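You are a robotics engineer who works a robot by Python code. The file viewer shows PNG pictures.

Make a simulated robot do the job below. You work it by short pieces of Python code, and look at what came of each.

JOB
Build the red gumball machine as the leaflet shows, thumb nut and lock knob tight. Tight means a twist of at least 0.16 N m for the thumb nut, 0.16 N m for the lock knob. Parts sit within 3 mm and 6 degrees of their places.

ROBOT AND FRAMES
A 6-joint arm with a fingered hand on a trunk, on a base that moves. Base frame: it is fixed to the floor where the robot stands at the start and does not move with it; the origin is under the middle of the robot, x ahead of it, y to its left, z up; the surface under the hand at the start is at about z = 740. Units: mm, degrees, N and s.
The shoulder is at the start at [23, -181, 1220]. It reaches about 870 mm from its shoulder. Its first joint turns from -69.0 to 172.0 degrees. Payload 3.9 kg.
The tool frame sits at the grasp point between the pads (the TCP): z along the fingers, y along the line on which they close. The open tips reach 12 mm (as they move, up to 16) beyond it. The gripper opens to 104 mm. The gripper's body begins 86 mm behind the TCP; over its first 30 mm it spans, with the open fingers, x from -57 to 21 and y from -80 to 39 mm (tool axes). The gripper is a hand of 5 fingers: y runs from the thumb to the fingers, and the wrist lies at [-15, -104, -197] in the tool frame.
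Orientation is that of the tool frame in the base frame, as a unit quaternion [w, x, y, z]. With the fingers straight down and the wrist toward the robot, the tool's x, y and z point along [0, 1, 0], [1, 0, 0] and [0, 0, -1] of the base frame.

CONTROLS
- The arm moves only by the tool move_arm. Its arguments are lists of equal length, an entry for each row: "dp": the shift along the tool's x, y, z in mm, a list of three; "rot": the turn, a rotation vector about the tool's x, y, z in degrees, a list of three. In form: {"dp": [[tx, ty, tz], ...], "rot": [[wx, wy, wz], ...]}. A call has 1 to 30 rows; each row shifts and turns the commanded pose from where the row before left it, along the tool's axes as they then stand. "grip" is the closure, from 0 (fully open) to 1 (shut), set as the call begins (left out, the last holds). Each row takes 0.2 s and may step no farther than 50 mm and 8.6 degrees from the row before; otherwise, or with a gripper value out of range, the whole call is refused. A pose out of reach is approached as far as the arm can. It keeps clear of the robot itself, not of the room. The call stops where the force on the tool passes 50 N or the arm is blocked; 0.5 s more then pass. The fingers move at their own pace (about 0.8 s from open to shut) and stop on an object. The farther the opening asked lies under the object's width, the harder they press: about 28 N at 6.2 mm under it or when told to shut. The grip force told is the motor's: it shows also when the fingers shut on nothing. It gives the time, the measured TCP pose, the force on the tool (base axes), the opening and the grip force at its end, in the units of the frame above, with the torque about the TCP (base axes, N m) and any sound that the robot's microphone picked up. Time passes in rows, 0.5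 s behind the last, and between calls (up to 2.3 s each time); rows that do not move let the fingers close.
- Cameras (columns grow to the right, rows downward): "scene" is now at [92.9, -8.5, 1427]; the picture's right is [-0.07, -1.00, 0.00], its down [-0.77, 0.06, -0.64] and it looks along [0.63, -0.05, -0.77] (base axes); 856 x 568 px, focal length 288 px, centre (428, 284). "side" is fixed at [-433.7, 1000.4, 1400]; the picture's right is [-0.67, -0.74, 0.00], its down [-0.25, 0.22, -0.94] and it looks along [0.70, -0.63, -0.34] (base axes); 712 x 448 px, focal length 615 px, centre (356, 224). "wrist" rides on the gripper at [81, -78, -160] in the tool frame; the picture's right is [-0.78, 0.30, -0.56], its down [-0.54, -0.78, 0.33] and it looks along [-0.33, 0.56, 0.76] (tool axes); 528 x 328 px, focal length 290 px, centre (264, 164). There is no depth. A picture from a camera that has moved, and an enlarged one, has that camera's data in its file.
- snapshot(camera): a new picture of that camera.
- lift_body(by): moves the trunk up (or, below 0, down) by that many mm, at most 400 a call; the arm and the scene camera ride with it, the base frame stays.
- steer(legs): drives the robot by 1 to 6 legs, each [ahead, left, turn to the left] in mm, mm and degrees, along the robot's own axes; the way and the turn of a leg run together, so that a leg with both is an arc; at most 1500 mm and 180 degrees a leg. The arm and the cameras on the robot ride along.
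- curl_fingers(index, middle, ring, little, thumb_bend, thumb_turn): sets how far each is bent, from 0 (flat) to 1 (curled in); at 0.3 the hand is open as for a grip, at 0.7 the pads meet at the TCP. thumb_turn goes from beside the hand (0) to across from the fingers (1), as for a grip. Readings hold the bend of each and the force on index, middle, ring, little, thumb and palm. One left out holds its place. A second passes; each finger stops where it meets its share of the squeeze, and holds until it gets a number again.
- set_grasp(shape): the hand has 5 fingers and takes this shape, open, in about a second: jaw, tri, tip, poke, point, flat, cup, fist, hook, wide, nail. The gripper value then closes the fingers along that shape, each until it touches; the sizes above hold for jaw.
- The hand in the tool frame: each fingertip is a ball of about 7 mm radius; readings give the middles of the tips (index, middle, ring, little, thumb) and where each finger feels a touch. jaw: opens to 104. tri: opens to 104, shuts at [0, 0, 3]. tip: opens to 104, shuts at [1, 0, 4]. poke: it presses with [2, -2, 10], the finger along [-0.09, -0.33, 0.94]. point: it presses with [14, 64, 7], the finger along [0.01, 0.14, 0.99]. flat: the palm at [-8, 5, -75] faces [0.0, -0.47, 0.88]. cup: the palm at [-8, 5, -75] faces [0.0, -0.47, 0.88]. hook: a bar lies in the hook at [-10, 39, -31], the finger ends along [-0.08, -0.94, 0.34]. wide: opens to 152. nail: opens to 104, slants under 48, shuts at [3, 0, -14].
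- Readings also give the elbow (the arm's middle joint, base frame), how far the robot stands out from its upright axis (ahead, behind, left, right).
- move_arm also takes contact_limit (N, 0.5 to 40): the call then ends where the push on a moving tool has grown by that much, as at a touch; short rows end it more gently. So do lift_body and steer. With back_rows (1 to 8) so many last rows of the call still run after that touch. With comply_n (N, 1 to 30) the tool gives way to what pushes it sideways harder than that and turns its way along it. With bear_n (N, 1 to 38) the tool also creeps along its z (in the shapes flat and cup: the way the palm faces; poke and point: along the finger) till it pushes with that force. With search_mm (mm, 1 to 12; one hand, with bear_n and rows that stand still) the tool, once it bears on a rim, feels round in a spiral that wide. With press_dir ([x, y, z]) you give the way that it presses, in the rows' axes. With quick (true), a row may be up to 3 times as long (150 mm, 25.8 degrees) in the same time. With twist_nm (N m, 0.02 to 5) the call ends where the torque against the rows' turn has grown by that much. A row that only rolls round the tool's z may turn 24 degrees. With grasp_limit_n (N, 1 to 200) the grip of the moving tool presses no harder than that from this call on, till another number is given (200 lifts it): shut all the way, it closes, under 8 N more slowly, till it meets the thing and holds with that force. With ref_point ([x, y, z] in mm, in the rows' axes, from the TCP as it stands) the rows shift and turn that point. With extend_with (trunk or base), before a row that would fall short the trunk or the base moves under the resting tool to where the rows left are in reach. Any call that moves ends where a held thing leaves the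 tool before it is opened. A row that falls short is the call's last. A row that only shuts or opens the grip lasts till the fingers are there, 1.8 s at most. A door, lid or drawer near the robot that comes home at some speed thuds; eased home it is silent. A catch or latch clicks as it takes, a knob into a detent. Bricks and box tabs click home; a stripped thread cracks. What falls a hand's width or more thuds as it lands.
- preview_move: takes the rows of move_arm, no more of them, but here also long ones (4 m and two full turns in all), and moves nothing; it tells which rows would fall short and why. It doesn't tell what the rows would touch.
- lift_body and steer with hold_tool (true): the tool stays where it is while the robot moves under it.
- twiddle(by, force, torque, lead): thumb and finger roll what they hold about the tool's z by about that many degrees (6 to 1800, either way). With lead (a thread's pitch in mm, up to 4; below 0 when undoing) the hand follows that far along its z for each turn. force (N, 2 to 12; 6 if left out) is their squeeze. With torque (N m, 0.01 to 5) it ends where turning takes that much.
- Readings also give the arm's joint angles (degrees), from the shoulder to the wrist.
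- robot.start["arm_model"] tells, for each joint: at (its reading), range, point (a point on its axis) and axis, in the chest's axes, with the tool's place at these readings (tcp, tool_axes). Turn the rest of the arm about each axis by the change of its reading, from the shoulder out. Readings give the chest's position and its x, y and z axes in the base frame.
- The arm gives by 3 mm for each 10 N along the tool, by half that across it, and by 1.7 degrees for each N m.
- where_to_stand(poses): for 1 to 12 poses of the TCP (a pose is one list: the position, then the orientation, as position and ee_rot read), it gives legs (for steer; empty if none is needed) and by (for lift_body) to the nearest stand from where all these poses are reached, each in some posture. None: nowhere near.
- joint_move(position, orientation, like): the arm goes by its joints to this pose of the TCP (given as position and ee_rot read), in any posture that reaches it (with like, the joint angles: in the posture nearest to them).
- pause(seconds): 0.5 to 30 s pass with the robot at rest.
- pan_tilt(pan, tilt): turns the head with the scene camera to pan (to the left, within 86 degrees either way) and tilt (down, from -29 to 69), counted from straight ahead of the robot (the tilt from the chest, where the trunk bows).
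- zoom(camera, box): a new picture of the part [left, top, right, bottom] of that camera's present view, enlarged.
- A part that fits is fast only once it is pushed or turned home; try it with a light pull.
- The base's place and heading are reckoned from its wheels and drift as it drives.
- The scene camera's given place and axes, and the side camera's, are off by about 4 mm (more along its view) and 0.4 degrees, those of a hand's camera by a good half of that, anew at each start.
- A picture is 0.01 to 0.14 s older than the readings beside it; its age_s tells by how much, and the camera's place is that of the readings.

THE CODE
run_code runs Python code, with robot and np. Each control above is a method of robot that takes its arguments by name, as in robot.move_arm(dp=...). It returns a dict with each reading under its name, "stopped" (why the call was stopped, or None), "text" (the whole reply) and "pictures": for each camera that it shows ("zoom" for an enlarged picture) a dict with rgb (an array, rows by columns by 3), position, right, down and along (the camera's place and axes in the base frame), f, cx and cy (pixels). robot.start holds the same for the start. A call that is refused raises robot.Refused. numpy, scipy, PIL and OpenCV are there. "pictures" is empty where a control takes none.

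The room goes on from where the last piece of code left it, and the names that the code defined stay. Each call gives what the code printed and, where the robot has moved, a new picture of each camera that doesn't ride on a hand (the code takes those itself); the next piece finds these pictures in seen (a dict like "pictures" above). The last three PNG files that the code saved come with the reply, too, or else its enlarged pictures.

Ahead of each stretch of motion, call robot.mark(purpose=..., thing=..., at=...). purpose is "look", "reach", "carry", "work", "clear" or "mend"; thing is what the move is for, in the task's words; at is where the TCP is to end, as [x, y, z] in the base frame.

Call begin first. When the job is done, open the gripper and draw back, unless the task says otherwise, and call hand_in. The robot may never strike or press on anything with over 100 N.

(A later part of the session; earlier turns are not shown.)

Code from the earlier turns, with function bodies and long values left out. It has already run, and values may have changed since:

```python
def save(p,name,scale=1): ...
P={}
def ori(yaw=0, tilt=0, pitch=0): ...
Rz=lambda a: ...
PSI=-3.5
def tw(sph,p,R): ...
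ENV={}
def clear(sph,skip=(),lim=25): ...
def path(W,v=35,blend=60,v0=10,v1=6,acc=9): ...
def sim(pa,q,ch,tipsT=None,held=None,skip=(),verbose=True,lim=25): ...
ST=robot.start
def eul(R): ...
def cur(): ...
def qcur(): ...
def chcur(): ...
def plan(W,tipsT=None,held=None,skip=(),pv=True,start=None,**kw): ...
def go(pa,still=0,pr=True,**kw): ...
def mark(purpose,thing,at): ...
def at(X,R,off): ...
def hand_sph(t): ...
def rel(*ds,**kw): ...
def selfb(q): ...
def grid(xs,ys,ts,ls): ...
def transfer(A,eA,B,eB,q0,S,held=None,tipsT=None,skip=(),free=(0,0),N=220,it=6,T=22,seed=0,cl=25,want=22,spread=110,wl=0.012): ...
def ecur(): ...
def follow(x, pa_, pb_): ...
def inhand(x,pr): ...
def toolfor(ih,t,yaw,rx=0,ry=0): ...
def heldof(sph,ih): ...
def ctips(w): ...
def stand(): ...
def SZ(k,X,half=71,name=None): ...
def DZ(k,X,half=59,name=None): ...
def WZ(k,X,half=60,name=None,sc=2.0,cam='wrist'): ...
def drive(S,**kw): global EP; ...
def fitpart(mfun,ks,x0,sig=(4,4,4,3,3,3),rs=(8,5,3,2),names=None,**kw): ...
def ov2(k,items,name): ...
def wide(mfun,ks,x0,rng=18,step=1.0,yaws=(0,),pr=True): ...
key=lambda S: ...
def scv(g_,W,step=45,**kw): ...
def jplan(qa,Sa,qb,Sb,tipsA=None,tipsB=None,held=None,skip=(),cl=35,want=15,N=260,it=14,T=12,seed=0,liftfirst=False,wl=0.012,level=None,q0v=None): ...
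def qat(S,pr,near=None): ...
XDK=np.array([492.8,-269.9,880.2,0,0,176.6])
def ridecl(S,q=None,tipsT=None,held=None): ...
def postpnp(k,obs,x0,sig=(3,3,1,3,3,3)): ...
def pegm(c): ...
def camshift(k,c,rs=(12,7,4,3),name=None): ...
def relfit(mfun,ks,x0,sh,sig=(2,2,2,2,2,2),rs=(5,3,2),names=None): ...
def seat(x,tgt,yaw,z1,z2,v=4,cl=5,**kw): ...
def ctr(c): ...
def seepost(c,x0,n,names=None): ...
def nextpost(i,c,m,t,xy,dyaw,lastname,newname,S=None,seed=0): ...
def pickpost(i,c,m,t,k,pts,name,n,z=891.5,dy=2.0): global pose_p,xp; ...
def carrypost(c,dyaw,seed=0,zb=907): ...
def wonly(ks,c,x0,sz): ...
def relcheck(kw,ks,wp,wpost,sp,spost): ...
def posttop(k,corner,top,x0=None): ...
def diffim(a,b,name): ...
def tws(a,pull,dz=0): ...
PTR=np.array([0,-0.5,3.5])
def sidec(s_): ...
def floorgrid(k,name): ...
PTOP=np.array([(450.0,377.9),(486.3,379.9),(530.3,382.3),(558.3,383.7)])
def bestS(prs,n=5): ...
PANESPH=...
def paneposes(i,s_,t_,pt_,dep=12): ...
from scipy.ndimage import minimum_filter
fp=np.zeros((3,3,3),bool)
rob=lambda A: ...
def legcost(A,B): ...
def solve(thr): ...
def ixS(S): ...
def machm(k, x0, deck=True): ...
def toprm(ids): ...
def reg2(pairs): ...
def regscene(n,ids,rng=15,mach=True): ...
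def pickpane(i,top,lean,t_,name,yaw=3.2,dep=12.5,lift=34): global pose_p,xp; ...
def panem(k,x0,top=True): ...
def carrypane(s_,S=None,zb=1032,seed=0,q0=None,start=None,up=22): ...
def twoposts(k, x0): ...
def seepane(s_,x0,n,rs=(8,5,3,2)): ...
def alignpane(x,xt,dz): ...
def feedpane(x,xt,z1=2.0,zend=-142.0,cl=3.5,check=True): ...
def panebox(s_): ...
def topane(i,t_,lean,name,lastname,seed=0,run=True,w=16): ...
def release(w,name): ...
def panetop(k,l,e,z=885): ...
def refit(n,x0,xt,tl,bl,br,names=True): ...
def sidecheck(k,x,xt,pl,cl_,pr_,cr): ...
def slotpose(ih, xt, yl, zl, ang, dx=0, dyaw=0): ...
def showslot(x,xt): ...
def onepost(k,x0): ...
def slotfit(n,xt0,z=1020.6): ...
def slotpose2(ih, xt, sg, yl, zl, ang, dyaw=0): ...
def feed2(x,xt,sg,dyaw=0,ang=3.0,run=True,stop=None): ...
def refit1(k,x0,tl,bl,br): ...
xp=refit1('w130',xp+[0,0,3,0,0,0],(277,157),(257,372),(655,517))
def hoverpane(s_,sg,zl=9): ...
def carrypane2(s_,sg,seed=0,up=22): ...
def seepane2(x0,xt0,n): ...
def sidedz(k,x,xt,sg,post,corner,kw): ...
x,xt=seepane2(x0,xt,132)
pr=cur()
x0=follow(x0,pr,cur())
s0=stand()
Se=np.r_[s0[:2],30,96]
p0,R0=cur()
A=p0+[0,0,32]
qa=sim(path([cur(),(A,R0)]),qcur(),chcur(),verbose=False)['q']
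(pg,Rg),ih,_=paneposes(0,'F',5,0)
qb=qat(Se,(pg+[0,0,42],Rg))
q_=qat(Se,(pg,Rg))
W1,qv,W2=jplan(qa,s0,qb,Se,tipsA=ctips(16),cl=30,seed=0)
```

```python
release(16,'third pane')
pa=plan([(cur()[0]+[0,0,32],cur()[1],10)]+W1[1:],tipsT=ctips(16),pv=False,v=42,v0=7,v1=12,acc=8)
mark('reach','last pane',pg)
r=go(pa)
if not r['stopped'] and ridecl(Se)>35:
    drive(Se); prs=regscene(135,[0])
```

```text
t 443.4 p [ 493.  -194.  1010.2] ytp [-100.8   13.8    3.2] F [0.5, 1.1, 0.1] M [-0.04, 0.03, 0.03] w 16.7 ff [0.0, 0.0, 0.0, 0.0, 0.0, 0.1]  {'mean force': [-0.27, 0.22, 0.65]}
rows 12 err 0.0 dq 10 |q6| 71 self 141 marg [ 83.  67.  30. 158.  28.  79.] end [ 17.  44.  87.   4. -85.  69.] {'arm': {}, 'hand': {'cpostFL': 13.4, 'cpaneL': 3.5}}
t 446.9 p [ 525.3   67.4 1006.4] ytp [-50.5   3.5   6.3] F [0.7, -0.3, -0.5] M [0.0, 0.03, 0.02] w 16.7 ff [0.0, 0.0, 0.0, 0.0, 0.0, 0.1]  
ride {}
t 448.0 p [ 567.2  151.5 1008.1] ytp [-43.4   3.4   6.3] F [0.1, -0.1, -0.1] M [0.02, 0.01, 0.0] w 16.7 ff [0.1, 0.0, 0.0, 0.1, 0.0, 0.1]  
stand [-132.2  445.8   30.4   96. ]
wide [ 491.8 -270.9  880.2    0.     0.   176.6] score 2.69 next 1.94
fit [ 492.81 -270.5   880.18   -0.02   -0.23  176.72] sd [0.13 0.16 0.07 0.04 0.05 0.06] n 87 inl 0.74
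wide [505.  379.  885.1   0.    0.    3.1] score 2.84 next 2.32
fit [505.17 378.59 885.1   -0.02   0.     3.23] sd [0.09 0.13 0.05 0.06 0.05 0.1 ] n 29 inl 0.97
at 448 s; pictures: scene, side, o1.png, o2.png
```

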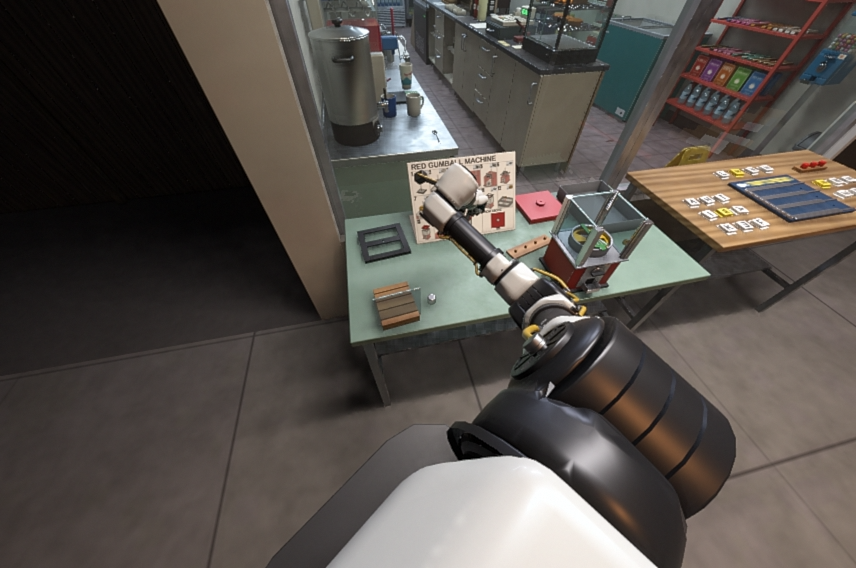

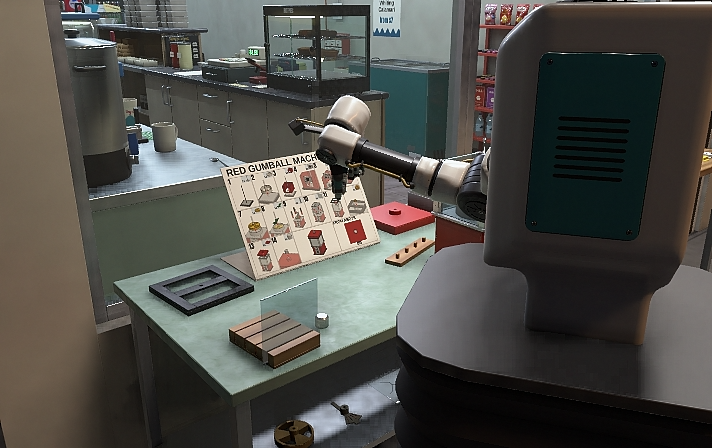

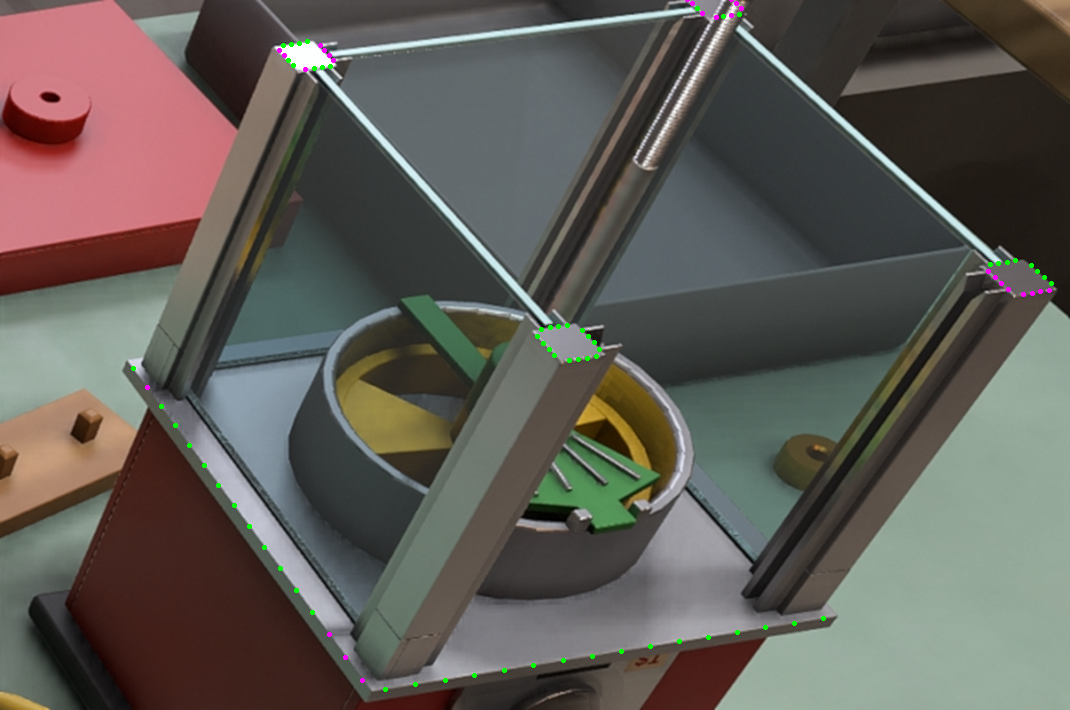

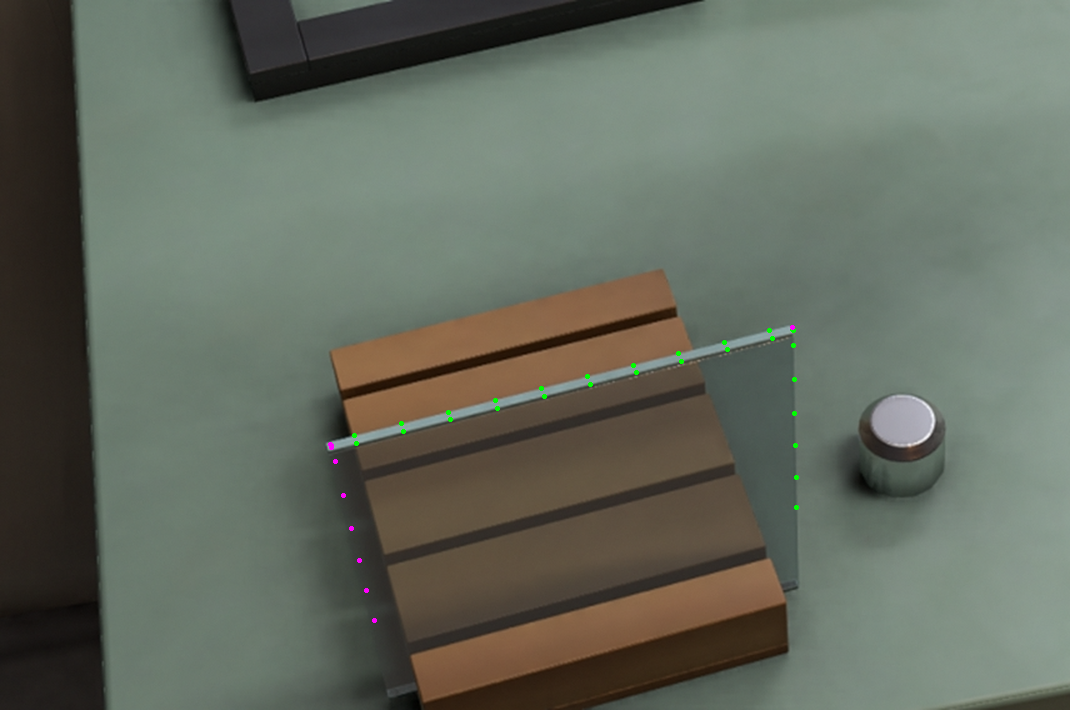

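```python
R=ori(3.2,5,0); pg=at(np.r_[PTOP[0]+[2,-1.5],872.5],R,PTR)
SZ('s135f',[834,369,750],half=40); SZ('s135k',[504,259,755],half=12); DZ('d135f',[834,369,750],half=62); DZ('d135k',[504,259,755],half=14)
W=transfer(cur()[0],ecur(),pg+[0,0,40],eul(R),qcur(),chcur(),tipsT=ctips(16),free=(5,4),cl=28,spread=50,wl=0.03,want=16,it=8)
pa=plan(W[1:],tipsT=ctips(16),pv=False,v=42,v0=10,v1=5,acc=7); print(pa[0][::2].round().T)
o=sim(pa,qcur(),chcur(),ctips(16),verbose=False)
if o['err']<1 and min(list(o['hand'].values())+[25])>12:
    r=go(pa); print(ST['fingertips'])
    WZ('w136',np.r_[PTOP[0],885],half=150,name='a.png')
```

```text
transfer: margin 29 clear 27 len 410 end [  6.  20. 107.   5. -77.  33.]
rows 12 err 0.0 dq 5 |q6| 77 self 38 marg [ 72.  43.  37. 156.  30. 104.] end [  6.  20. 107.   5. -77.  33.] {'arm': {}, 'hand': {'pane0': 20.7}}
[[ 567.  557.  538.  510.  480.  461.  453.]
 [ 151.  177.  218.  269.  323.  359.  376.]
 [1008.  997.  982.  965.  942.  924.  916.]]
t 450.8 p [452.6 374.6 915.1] ytp [3.3 4.8 0. ] F [-0.3, -1.0, 0.2] M [0.03, 0.01, 0.0] w 16.7 ff [0.0, 0.0, 0.1, 0.0, 0.0, 0.0]  
[[8.5, 15.0, 3.6], [-8.5, 15.6, 4.0], [-25.1, -6.7, -55.6], [-36.0, -8.1, -62.2], [-0.6, -15.6, 3.0]]
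at 451 s; pictures: scene, side, a.png
```

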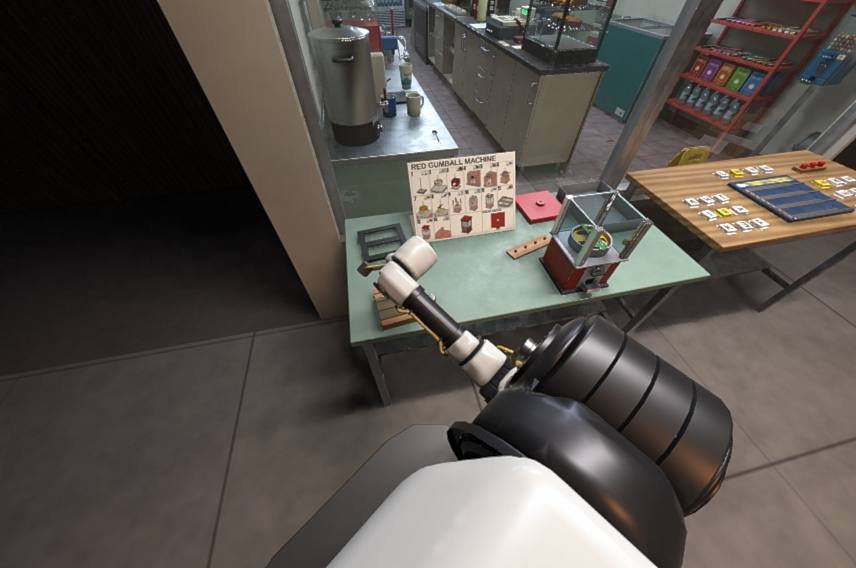

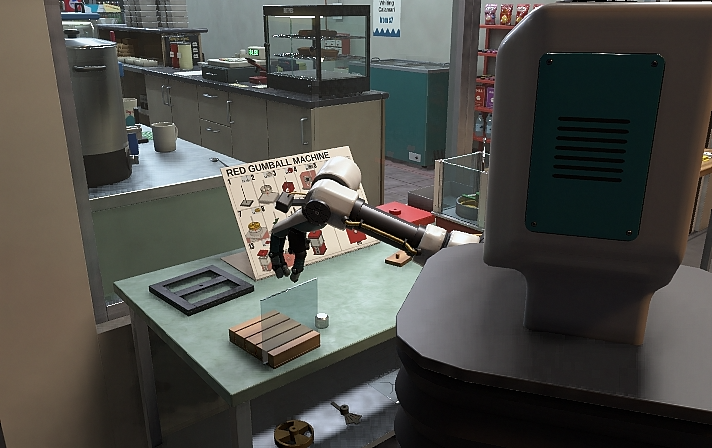

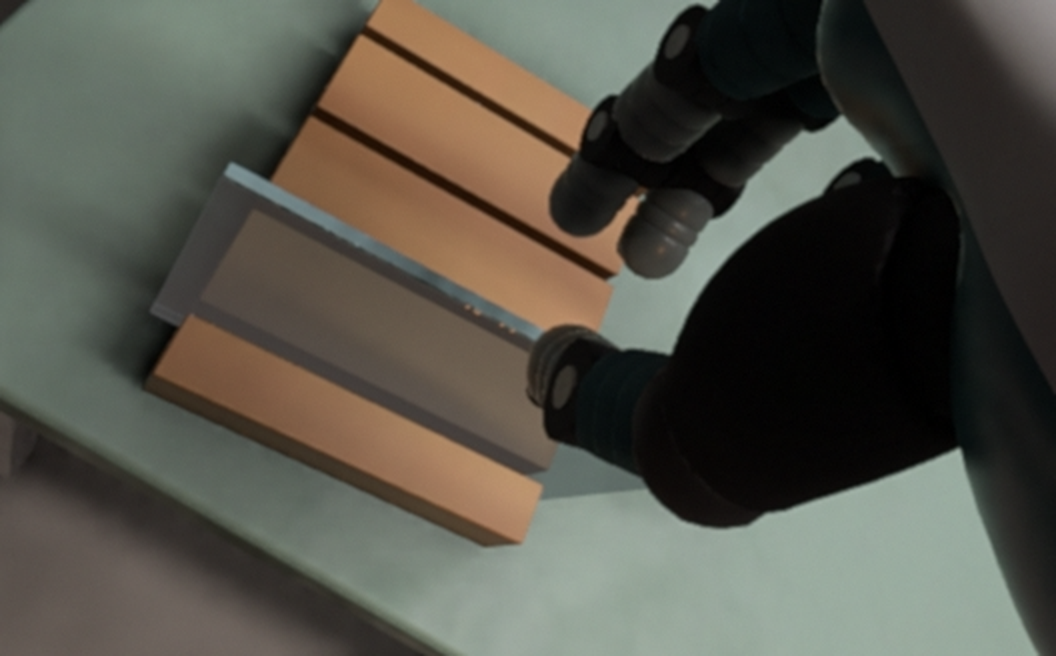

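```python
tp_=panetop('w136',(229,169),(530,331))
if np.linalg.norm(tp_-PTOP[0])<4.5:
    r=pickpane(0,tp_,1.5,5,'last pane')
    WZ('w137',xp[:3]+[0,0,90],half=170,name='a.png')
```

```text
top [449.7  376.56 885.  ] yaw 3.0
t 452.8 p [450.3 378.4 876.4] ytp [ 3.4  4.8 -0.3] F [0.4, 0.5, 1.2] M [0.04, -0.01, -0.01] w 16.7 ff [0.1, 0.0, 0.0, 0.0, 0.0, 0.0]  
t 454.5 p [450.  378.4 876.5] ytp [ 3.3  4.9 -0. ] F [-0.2, -0.2, 0.1] M [0.0, -0.05, 0.0] w 0.5 ff [7.8, 6.1, 0.0, 0.1, 13.6, 0.1]  {'mean force': [0.17, 0.02, -0.01]}
[[9.0, 5.2, 3.4], [-9.3, 5.3, 2.2], [-0.3, -8.1, 2.4]]
t 456.3 p [451.7 376.6 911.6] ytp [ 3.3  4.9 -0. ] F [-0.7, 0.7, -0.3] M [-0.02, 0.04, 0.01] w 0.5 ff [7.5, 6.5, 0.2, 0.1, 13.7, 0.0]  
[[9.4, 5.4, 2.7], [-9.3, 5.3, 2.2], [-0.3, -8.1, 2.4]] [452.91 374.85 779.1    0.     0.     3.2 ]
at 456 s; pictures: scene, side, a.png
```

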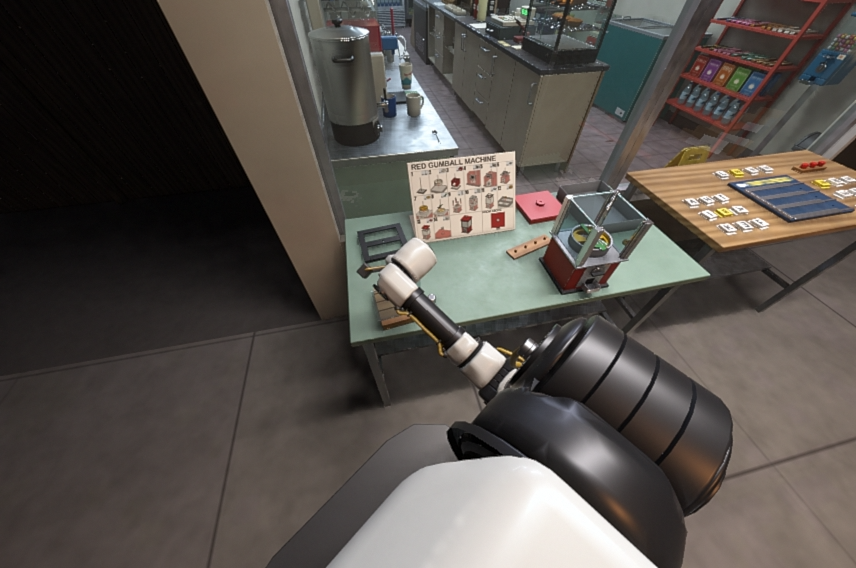

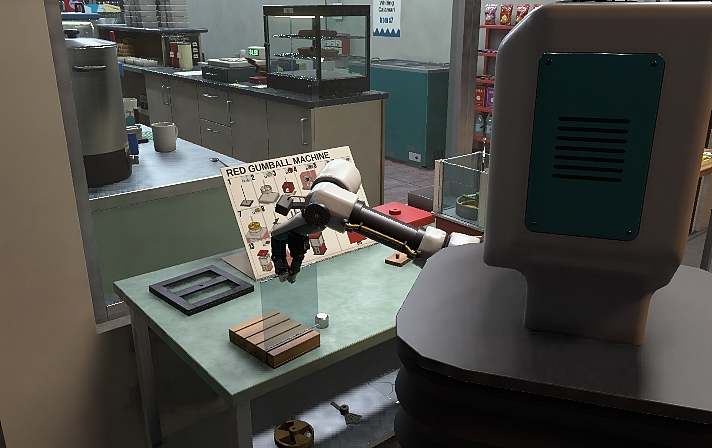

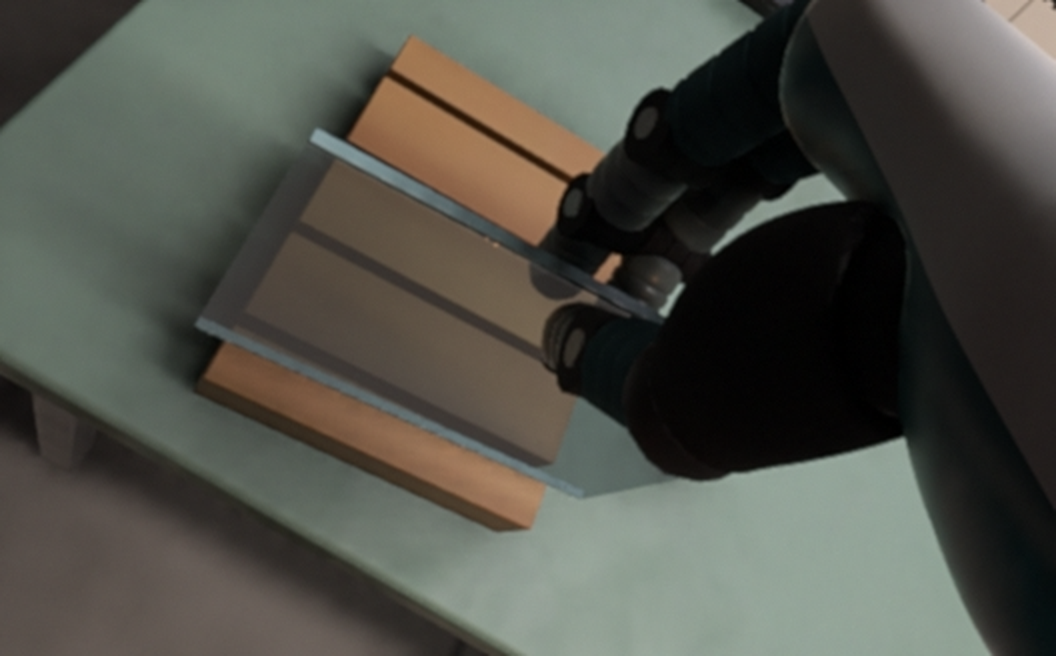

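```python
xp=refit1('w137',xp+[0,0,2,0,0,0],(315,135),(198,323),(583,493)); pose_p=cur()
ih=inhand(xp,pose_p); hp=heldof(PANESPH,ih); pq,Rq=toolfor(ih,sidec('F'),PSI); eq=eul(Rq); print(pq,eq,clear(tw(hand_sph(ctips(16)),pq,Rq),lim=40))
s0=stand(); g=grid(range(-135,1,15),range(310,471,20),range(-10,15,2),[96]); KG=key(g); IX={k:i for i,k in enumerate(KG)}
b=np.min([scv(g,[(pq+[0,0,170],ori(*(eq+d_))),(pq,ori(*(eq+d_)))],step=85) for d_ in ([0,0,0],[6,3,3],[6,3,-3],[-7,3,3],[-7,3,-3],[0,-3,0])],0)
br=minimum_filter(b.reshape(10,9,13),footprint=fp,mode='nearest').ravel()
c_=np.linalg.norm(g[:,:2]-s0[:2],axis=1)+5*abs(g[:,2]-s0[2]); print(br.max(),[(g[j,:3].astype(int).tolist(),round(b[j]),round(br[j])) for j in np.argsort(c_+1000*(br<15))[:10]])
```

```text
pnp [447.2  377.62 781.87   0.57   2.21   5.36] res [-0. -0.  1.  0. -1. -0.]
fit [446.68 378.51 783.47   0.76   1.77   4.8 ] sd [0.21 0.21 0.85 0.18 0.09 0.14] n 61 inl 0.89
[ 415.74 -265.64 1008.44] [-5.    4.01  1.68] {'rod': 28.2, 'cpostFR': 23.7, 'cpaneR': 33.6}
20.717833593128162 [([-105, 350, 2], 21, 19), ([-75, 370, 0], 20, 17), ([-135, 330, 4], 22, 17), ([-90, 350, 0], 20, 20), ([-120, 330, 2], 21, 20), ([-105, 330, 2], 21, 17), ([-60, 370, -2], 19, 18), ([-90, 350, -2], 20, 19), ([-135, 310, 4], 21, 21), ([-120, 330, 0], 21, 20)]
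at 456 s; pictures: none, as the robot has not moved
```

```python
Sf=np.array([-92,348,0.5,96.]); (pp,R2),xt=hoverpane('F',1); print(pp,eul(R2)); qb=qat(Sf,(pp+[0,0,22],R2)); print(qb)
W1,qv,W2=jplan(qcur(),s0,qb,Sf,held=hp,cl=28,seed=0)
print(np.array([w[0] for w in W1]).round().T, np.array([w[0] for w in W2]).round().T)
print(np.array([eul(w[1]) for w in W1]).round().T, np.array([eul(w[1]) for w in W2]).round().T)
pa=plan(W1[1:],held=hp,pv=False,v=36,v0=8,v1=10,acc=6)
```

```text
[ 416.   -261.34 1161.29] [-4.91  1.01  1.76]
[ 47.  58.  73.  54. -88.  -9.]
jplan pen 0.0 margin 21 clear 999 ride 45 len 508 qv [ 38.  62.  88.  53. -92.  16.] via [ 578.  185. 1195.] [11.  3. -1.]
[[ 457.  476.  493.  508.  522.  534.  545.  554.  562.  568.  573.  578.]
 [ 380.  364.  347.  330.  312.  294.  276.  257.  239.  220.  202.  185.]
 [ 912.  935.  960.  985. 1011. 1037. 1063. 1089. 1116. 1142. 1168. 1195.]] [[ 395.  397.  399.  401.  403.  405.  407.  409.  411.  412.  414.  415.]
 [-231. -234. -237. -240. -242. -245. -247. -250. -254. -257. -261. -266.]
 [1195. 1194. 1192. 1191. 1190. 1189. 1187. 1186. 1186. 1185. 1185. 1184.]]
[[ 4.  4.  4.  4.  4.  5.  5.  6.  7.  8.  9. 11.]
 [ 5.  3.  1. -0. -1. -2. -2. -2. -1. -0.  1.  3.]
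 [ 0. -1. -2. -3. -3. -4. -4. -4. -4. -4. -3. -1.]] [[-19. -19. -18. -17. -16. -15. -13. -12. -10.  -9.  -7.  -5.]
 [  3.   4.   4.   5.   5.   5.   5.   4.   4.   3.   2.   1.]
 [ -1.  -2.  -2.  -2.  -2.  -1.  -1.  -1.  -0.   0.   1.   2.]]
rows 14 err 0.0 dq 5 |q6| 77 self 38 marg [ 72.  43.  38. 115.  20. 139.] end [ 42.  59.  85.  49. -94.  13.] {'arm': {}, 'hand': {}, 'held': {'panerack': 15.5}}
at 456 s; pictures: none, as the robot has not moved
```

```python
mark('carry','last pane',pq)
r=go(pa)
if not r['stopped'] and ridecl(Sf,held=hp)>30:
    drive(Sf); xp=follow(xp,pose_p,cur()); pose_p=cur()
    WZ('w138',xp[:3]+[30,0,40],half=200,name='a.png')
    xm=wide(lambda k,x:machm(k,x,False),['w138'],XDK,14); xm=fitpart(lambda k,x:machm(k,x,False),['w138'],xm,(3,3,.001,.001,.001,1),rs=(4,3,2))
    ov2('w138',[(lambda k,x:machm(k,x,False),xm),(panem,xp)],'a.png')
```

```text
t 460.2 p [ 577.7  184.6 1193.5] ytp [10.3  3.4 -1.3] F [-0.5, -1.0, -1.0] M [0.03, 0.04, 0.0] w 0.1 ff [7.9, 6.3, 0.0, 0.1, 14.2, 0.0]  
ride {'rod': 75.2, 'cpostFR': 66.4, 'cpostFL': 42.3, 'cpaneL': 44.8}
t 462.4 p [ 391.9 -230.3 1192.9] ytp [-19.5   3.4  -1.4] F [-0.5, -0.6, -1.3] M [0.02, 0.0, -0.02] w 0.6 ff [8.1, 5.6, 0.0, 0.0, 13.7, 0.0]  
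stand [-88.2 350.3   0.2  96. ]
wide [ 493.8 -269.9  880.2    0.     0.   176.6] score 2.71 next 1.77
fit [ 493.08 -269.73  880.2     0.      0.    176.6 ] sd [0.2  0.14 0.   0.   0.   0.09] n 48 inl 0.96
at 462 s; pictures: scene, side, a.png
```

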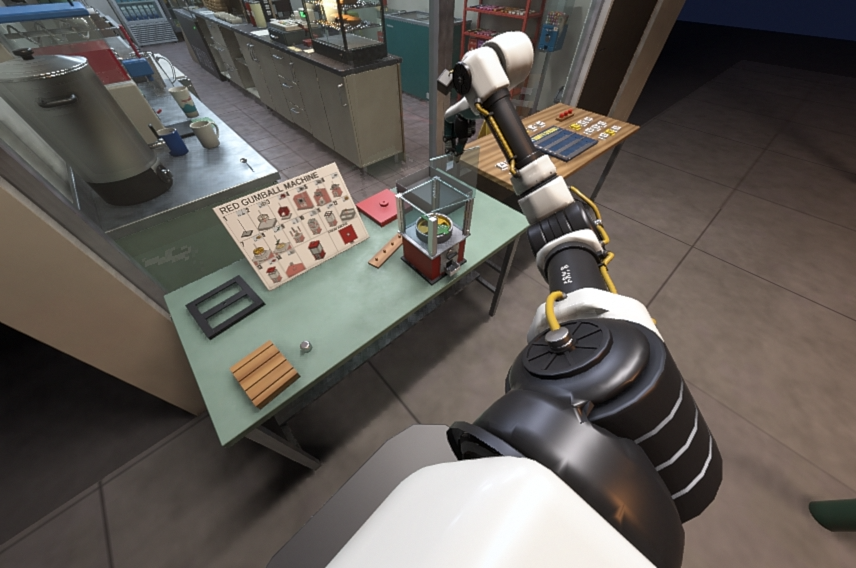

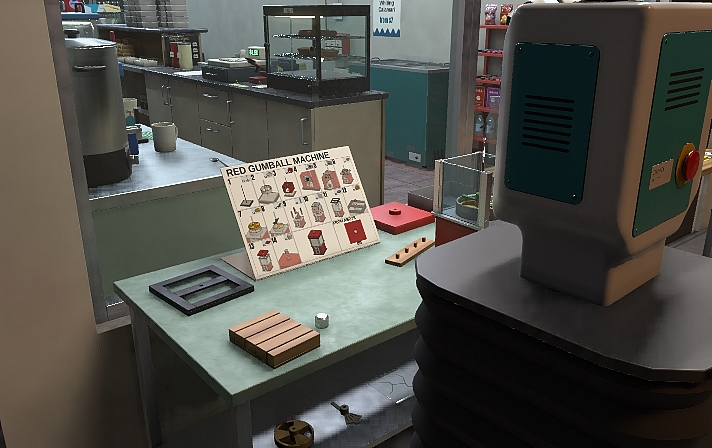

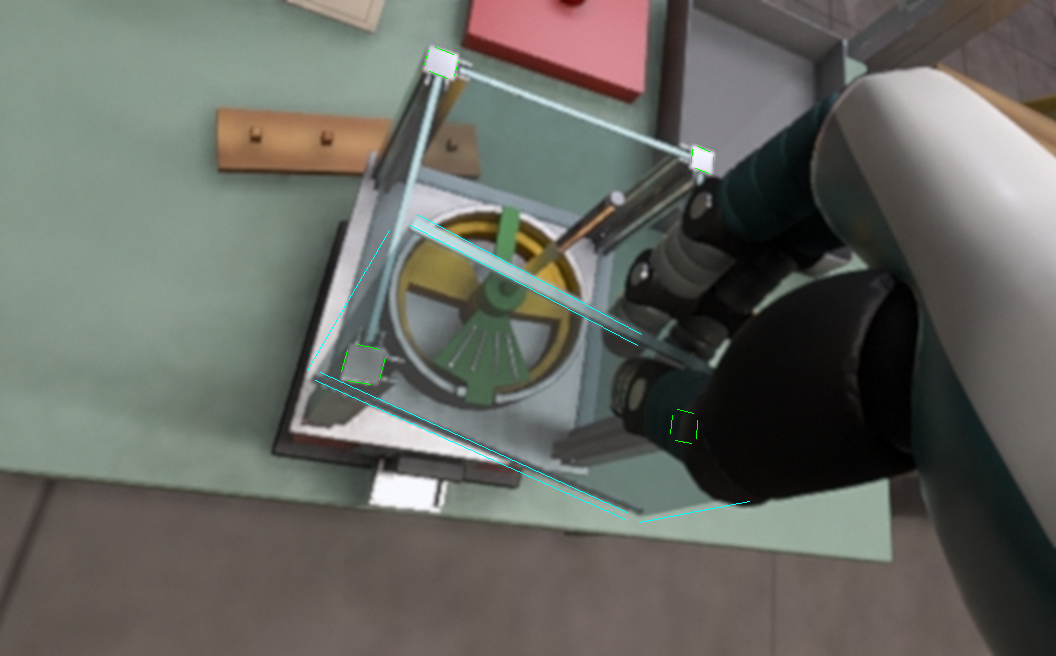

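```python
xp=refit1('w138',xp,(414,222),(316,377),(641,514)); pose_p=cur(); hp=heldof(PANESPH,inhand(xp,pose_p))
(pp,R2),xt=hoverpane('F',1,zl=7); print(pp,eul(R2))
pa=plan([(pp+[0,0,16],R2,12),(pp,R2)],held=hp,pv=False,v=20,v0=8,v1=4,acc=5)
r=go(pa); x0=follow(xp,pose_p,cur()); showslot(x0,xt)
x,xt=seepane2(x0,xt,139)
```

```text
pnp [ 384.56 -232.06 1063.96    0.62    3.09  -16.45] res [ 0.  0. -2. -1.  2.  0.]
fit [ 384.49 -231.54 1064.35    0.66    3.28  -15.94] sd [0.18 0.3  0.9  0.15 0.13 0.15] n 58 inl 0.95
[ 414.42 -258.3  1159.64] [-6.95  0.85  2.08]
rows 7 err 0.0 dq 5 |q6| 85 self 208 marg [107.  79.  58. 111.  22. 158.] end [ 44.  57.  74.  53. -85.  -7.] {'arm': {}, 'hand': {}, 'held': {'cpostFR': 12.4, 'cpostFL': 5.7, 'cpaneR': 18.7, 'cpaneL': 16.3}}
t 465.0 p [ 414.5 -259.5 1159.9] ytp [-7.2  1.1  2.2] F [-0.6, -0.8, -0.2] M [0.05, 0.02, -0.03] w 0.6 ff [8.2, 5.6, 0.0, 0.0, 13.9, 0.0]  
corners [ 0.7 65.9  7.5] [  0.  -71.9  14.1] top mid [  0.1   3.7 149.7]
posts [array([ 420.06, -186.56,   -1.64]), array([ 410.76, -342.22,   -3.48])] apart 155.9
fit [ 413.66 -266.87 1032.88   -2.65    0.1    -3.64] sd [0.08 0.1  0.3  0.12 0.05 0.05] n 90 inl 0.84
corners [-1.3 66.3  9.1] [ -1.9 -71.5  15.5] top mid [ -1.7   3.8 151.1]
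at 465 s; pictures: scene, side, a.png, o1.png, o2.png
```

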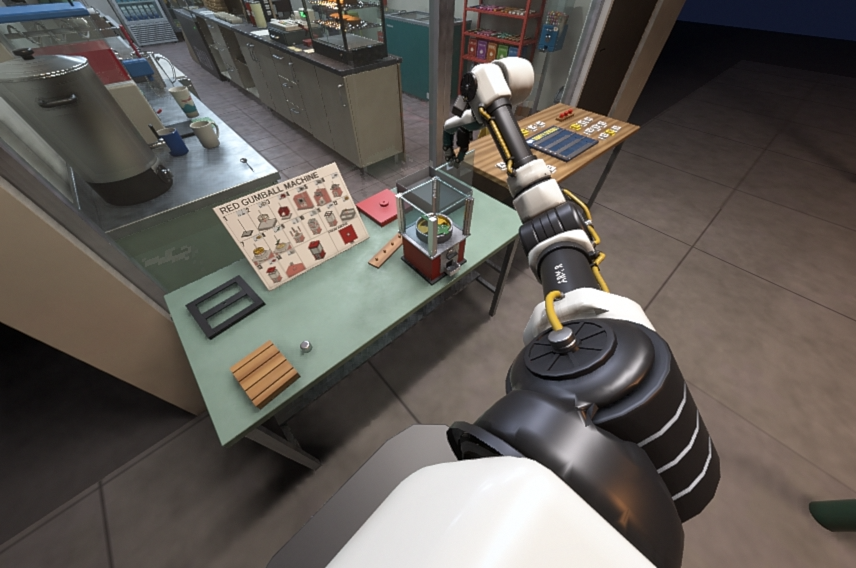

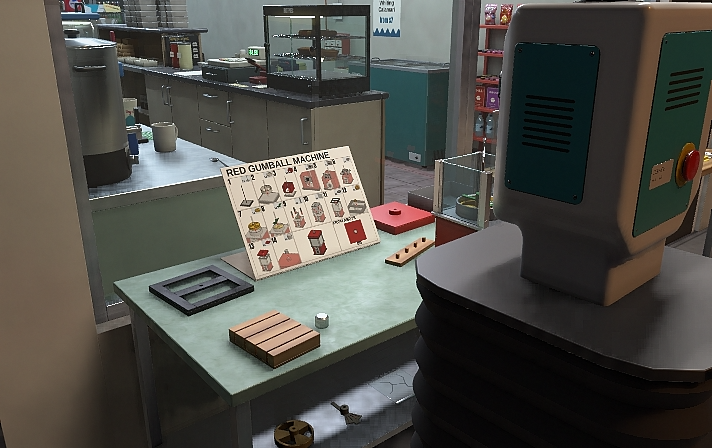

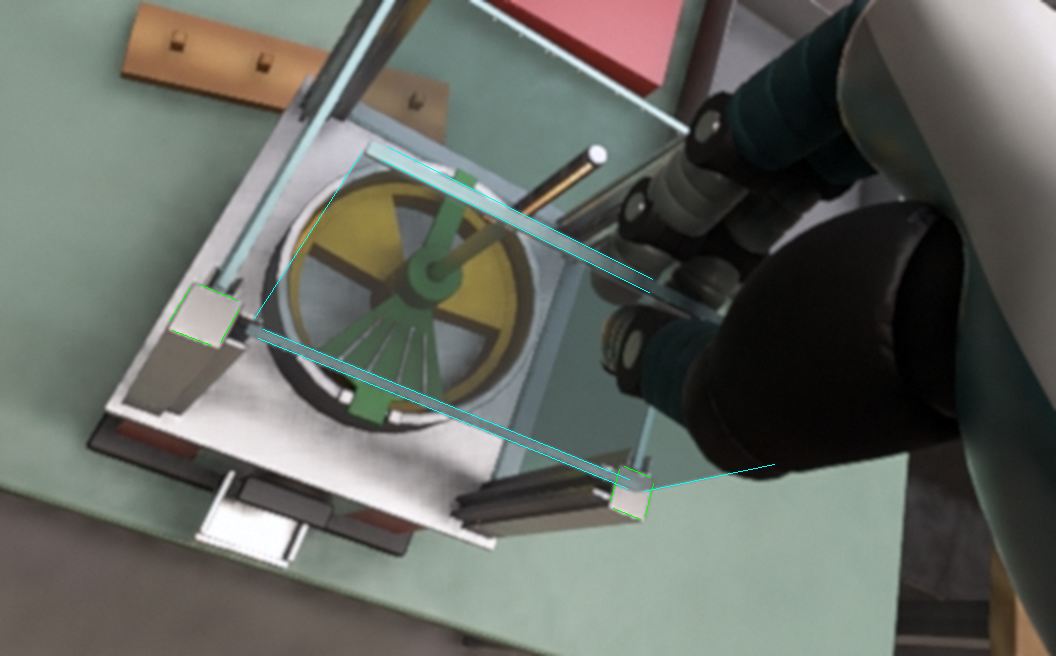

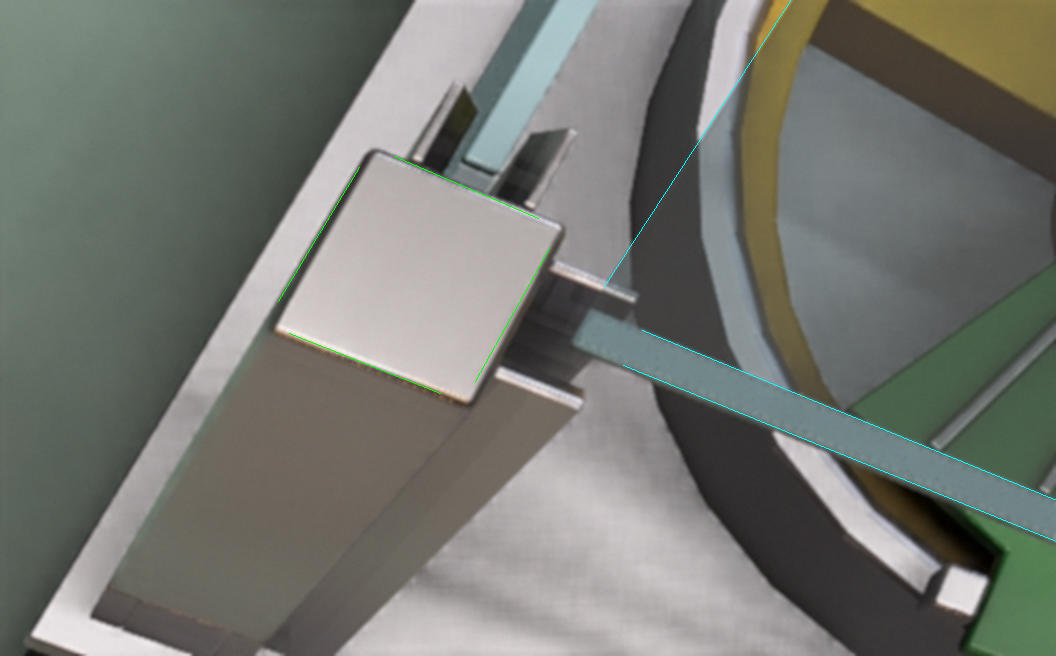

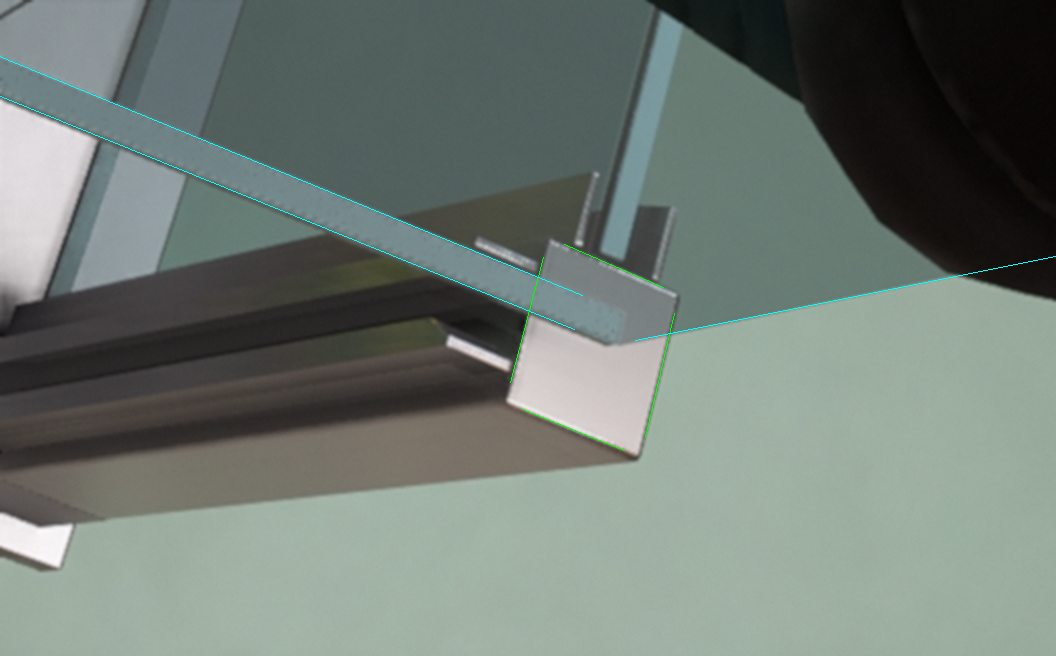

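```python
SZ('s139',xt[:3]+[0,0,5],half=30,name='a.png'); DZ('d139',xt[:3]+Rz(xt[5])@[0,70,5],half=25,name='b.png');
```

```text
at 465 s; pictures: a.png, b.png
```

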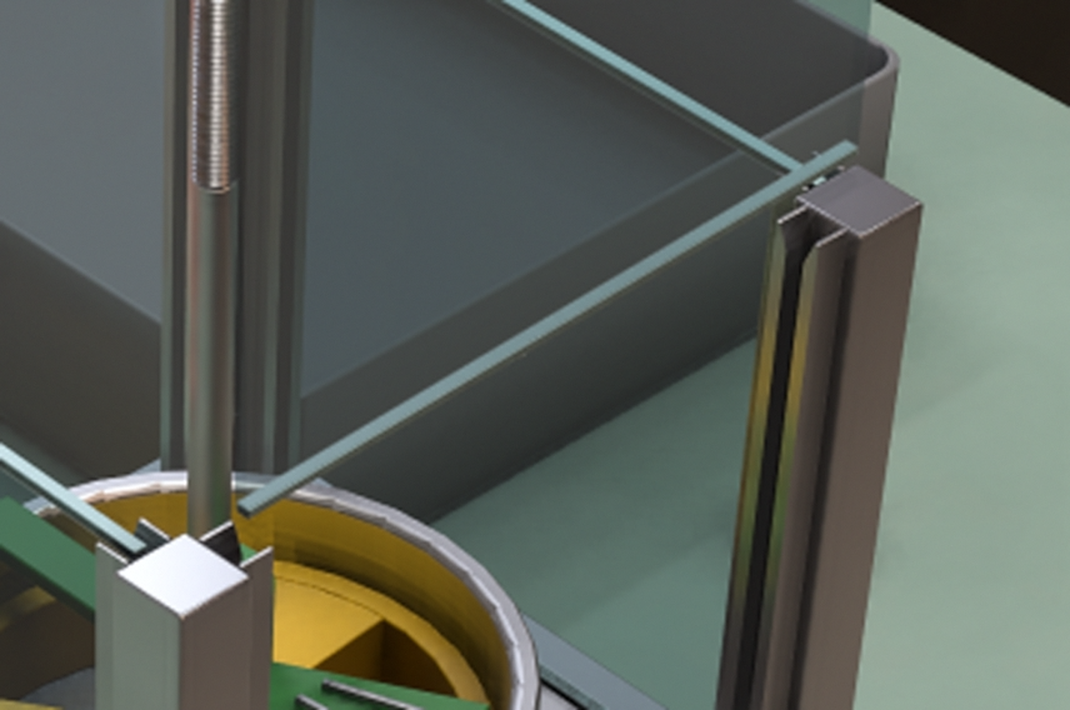

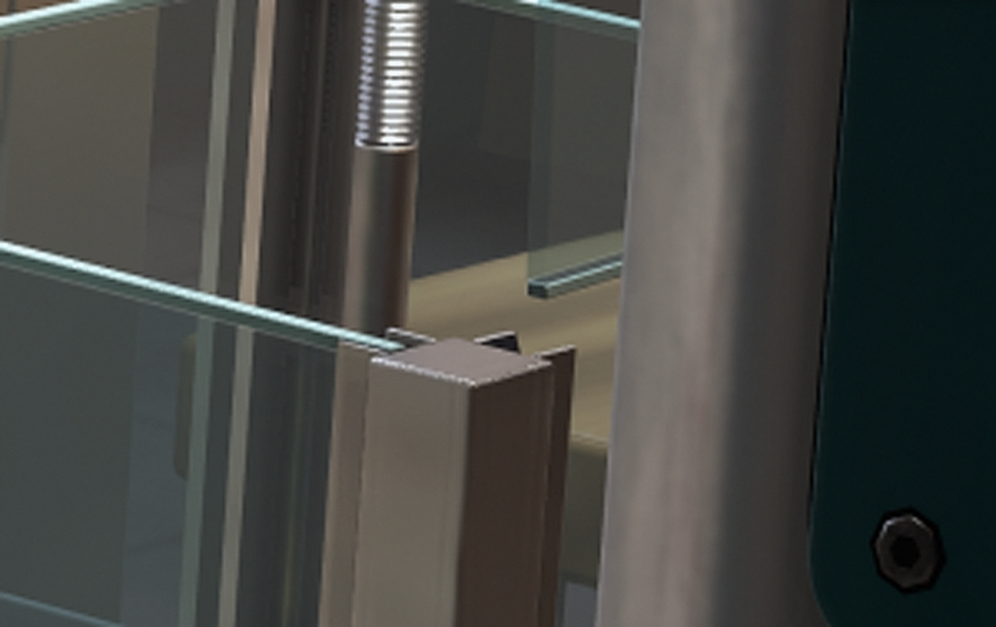

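```python
x_=sidedz('d139',x,xt,1,(462,361),(538,296),'w139a'); showslot(x_,xt)
for a in ((1,(184,574),(243,512)),(-1,(859,201),(853,146))): showslot(sidedz('s139',x,xt,*a,'w139a'),xt)
if abs(x_[2]-x[2])<4:
    x0,r=feed2(x_,xt,1)
    WZ('w140',x0[:3]+[0,0,50],half=170,name='a.png'); SZ('s140',xt[:3]+[0,0,-5],half=30,name='c.png');
```

```text
dz 3.0 left over px [-0.4   0.02]
corners [-0.5 65.4  6.1] [ -1.  -72.4  12.5] top mid [ -0.9   2.9 148.1]
dz 3.3 left over px [-3.52  0.03]
corners [-0.5 65.3  5.8] [ -1.  -72.5  12.2] top mid [ -0.9   2.8 147.9]
dz 1.4 left over px [3.66 0.  ]
corners [-1.  65.9  7.7] [ -1.5 -71.9  14.1] top mid [ -1.4   3.4 149.7]
rows 36 err 0.0 dq 1 |q6| 66 self 185 marg [ 96.  76.  64. 106.  30. 160.] end [ 30.  53.  66.  58. -66. -12.] {'arm': {}, 'hand': {}}
t 467.6 p [ 416.  -261.4 1133.2] ytp [-7.   3.3  1.7] F [-0.2, 0.2, -0.5] M [0.01, 0.02, -0.01] w 0.2 ff [8.0, 5.8, 0.0, 0.0, 13.7, 0.0]  
corners [ -0.1  68.6 -18.2] [  0.  -69.4 -17.1] top mid [  0.8   0.8 121.3]
at 468 s; pictures: scene, side, a.png, c.png
```

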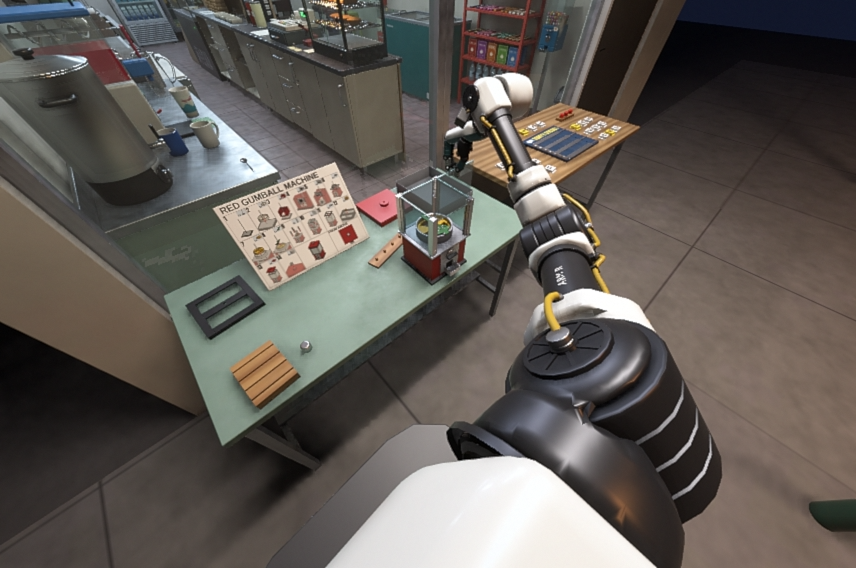

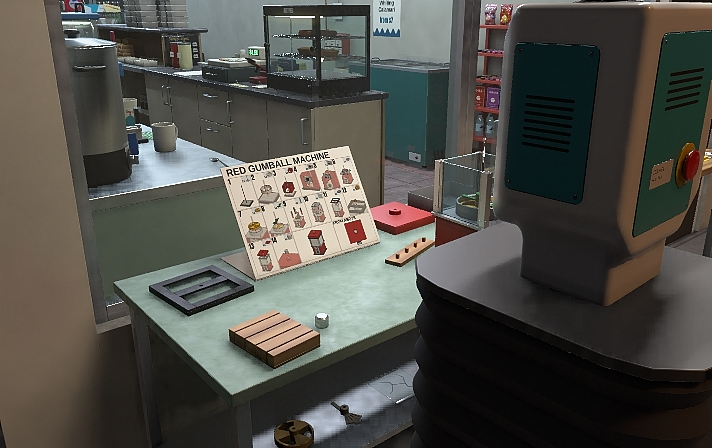

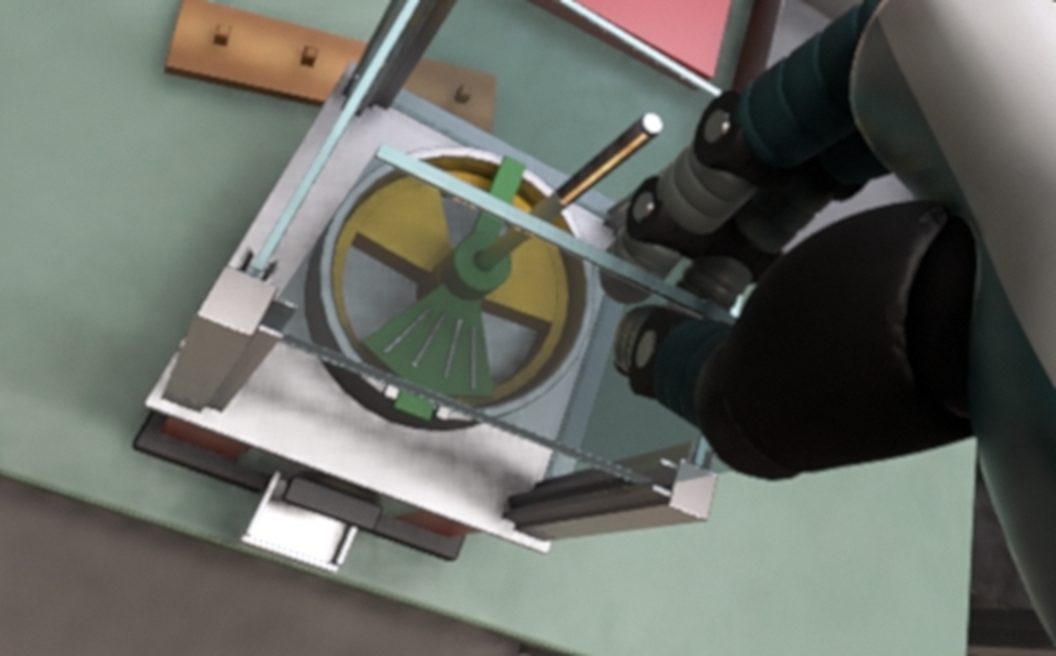

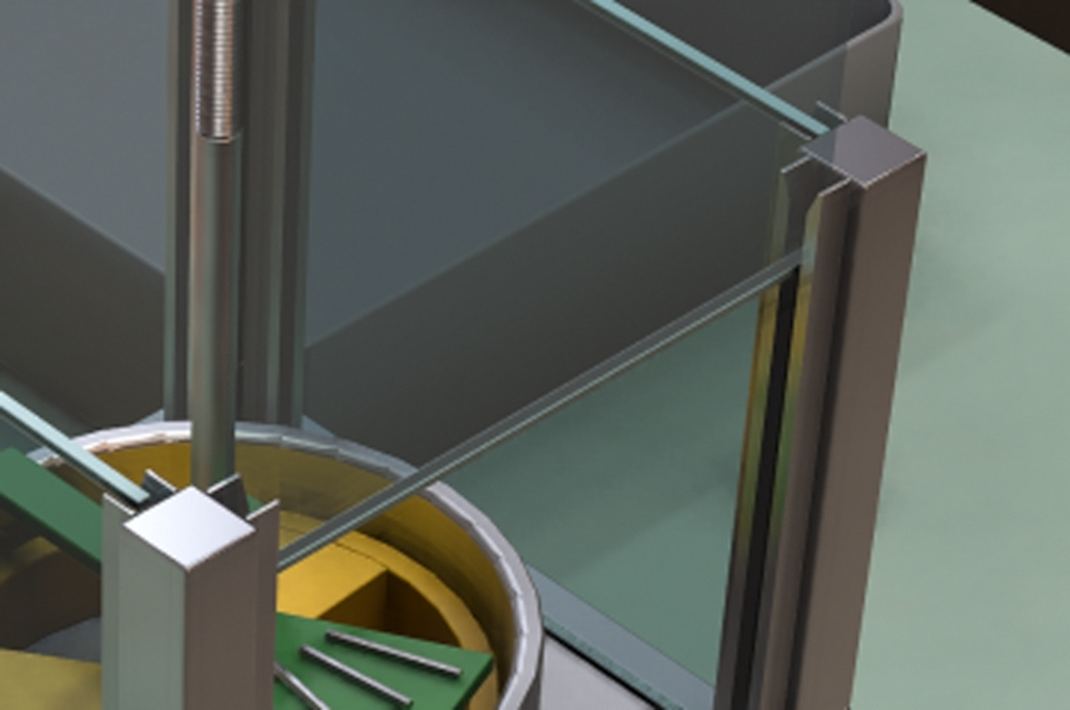

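```python
pr=cur(); r=go(rel((0,0,-124.5),v=5.2,v0=3,v1=2.5,acc=1),contact_limit=3.5); x0=follow(x0,pr,cur()); showslot(x0,xt)
SZ('s141',XDK[:3]+[0,0,80],half=55,name='a.png'); save(P['s135f'],'b.png',1.25); save(P['d135f'],'c.png',1.4)
```

```text
t 473.6 p [ 416.1 -262.6 1011.5] ytp [-7.   3.3  1.7] F [0.0, 0.2, 0.2] M [0.0, -0.01, 0.01] w 0.2 ff [7.9, 5.5, 0.0, 0.1, 13.5, 0.1] STOP:stopped in row 26: the force on the tool changed by as much as was asked; the commanded pose now lies on the r 
corners [   0.    67.5 -139.9] [   0.2  -70.5 -138.8] top mid [ 1.  -0.4 -0.4]
at 474 s; pictures: scene, side, a.png, b.png, c.png
```

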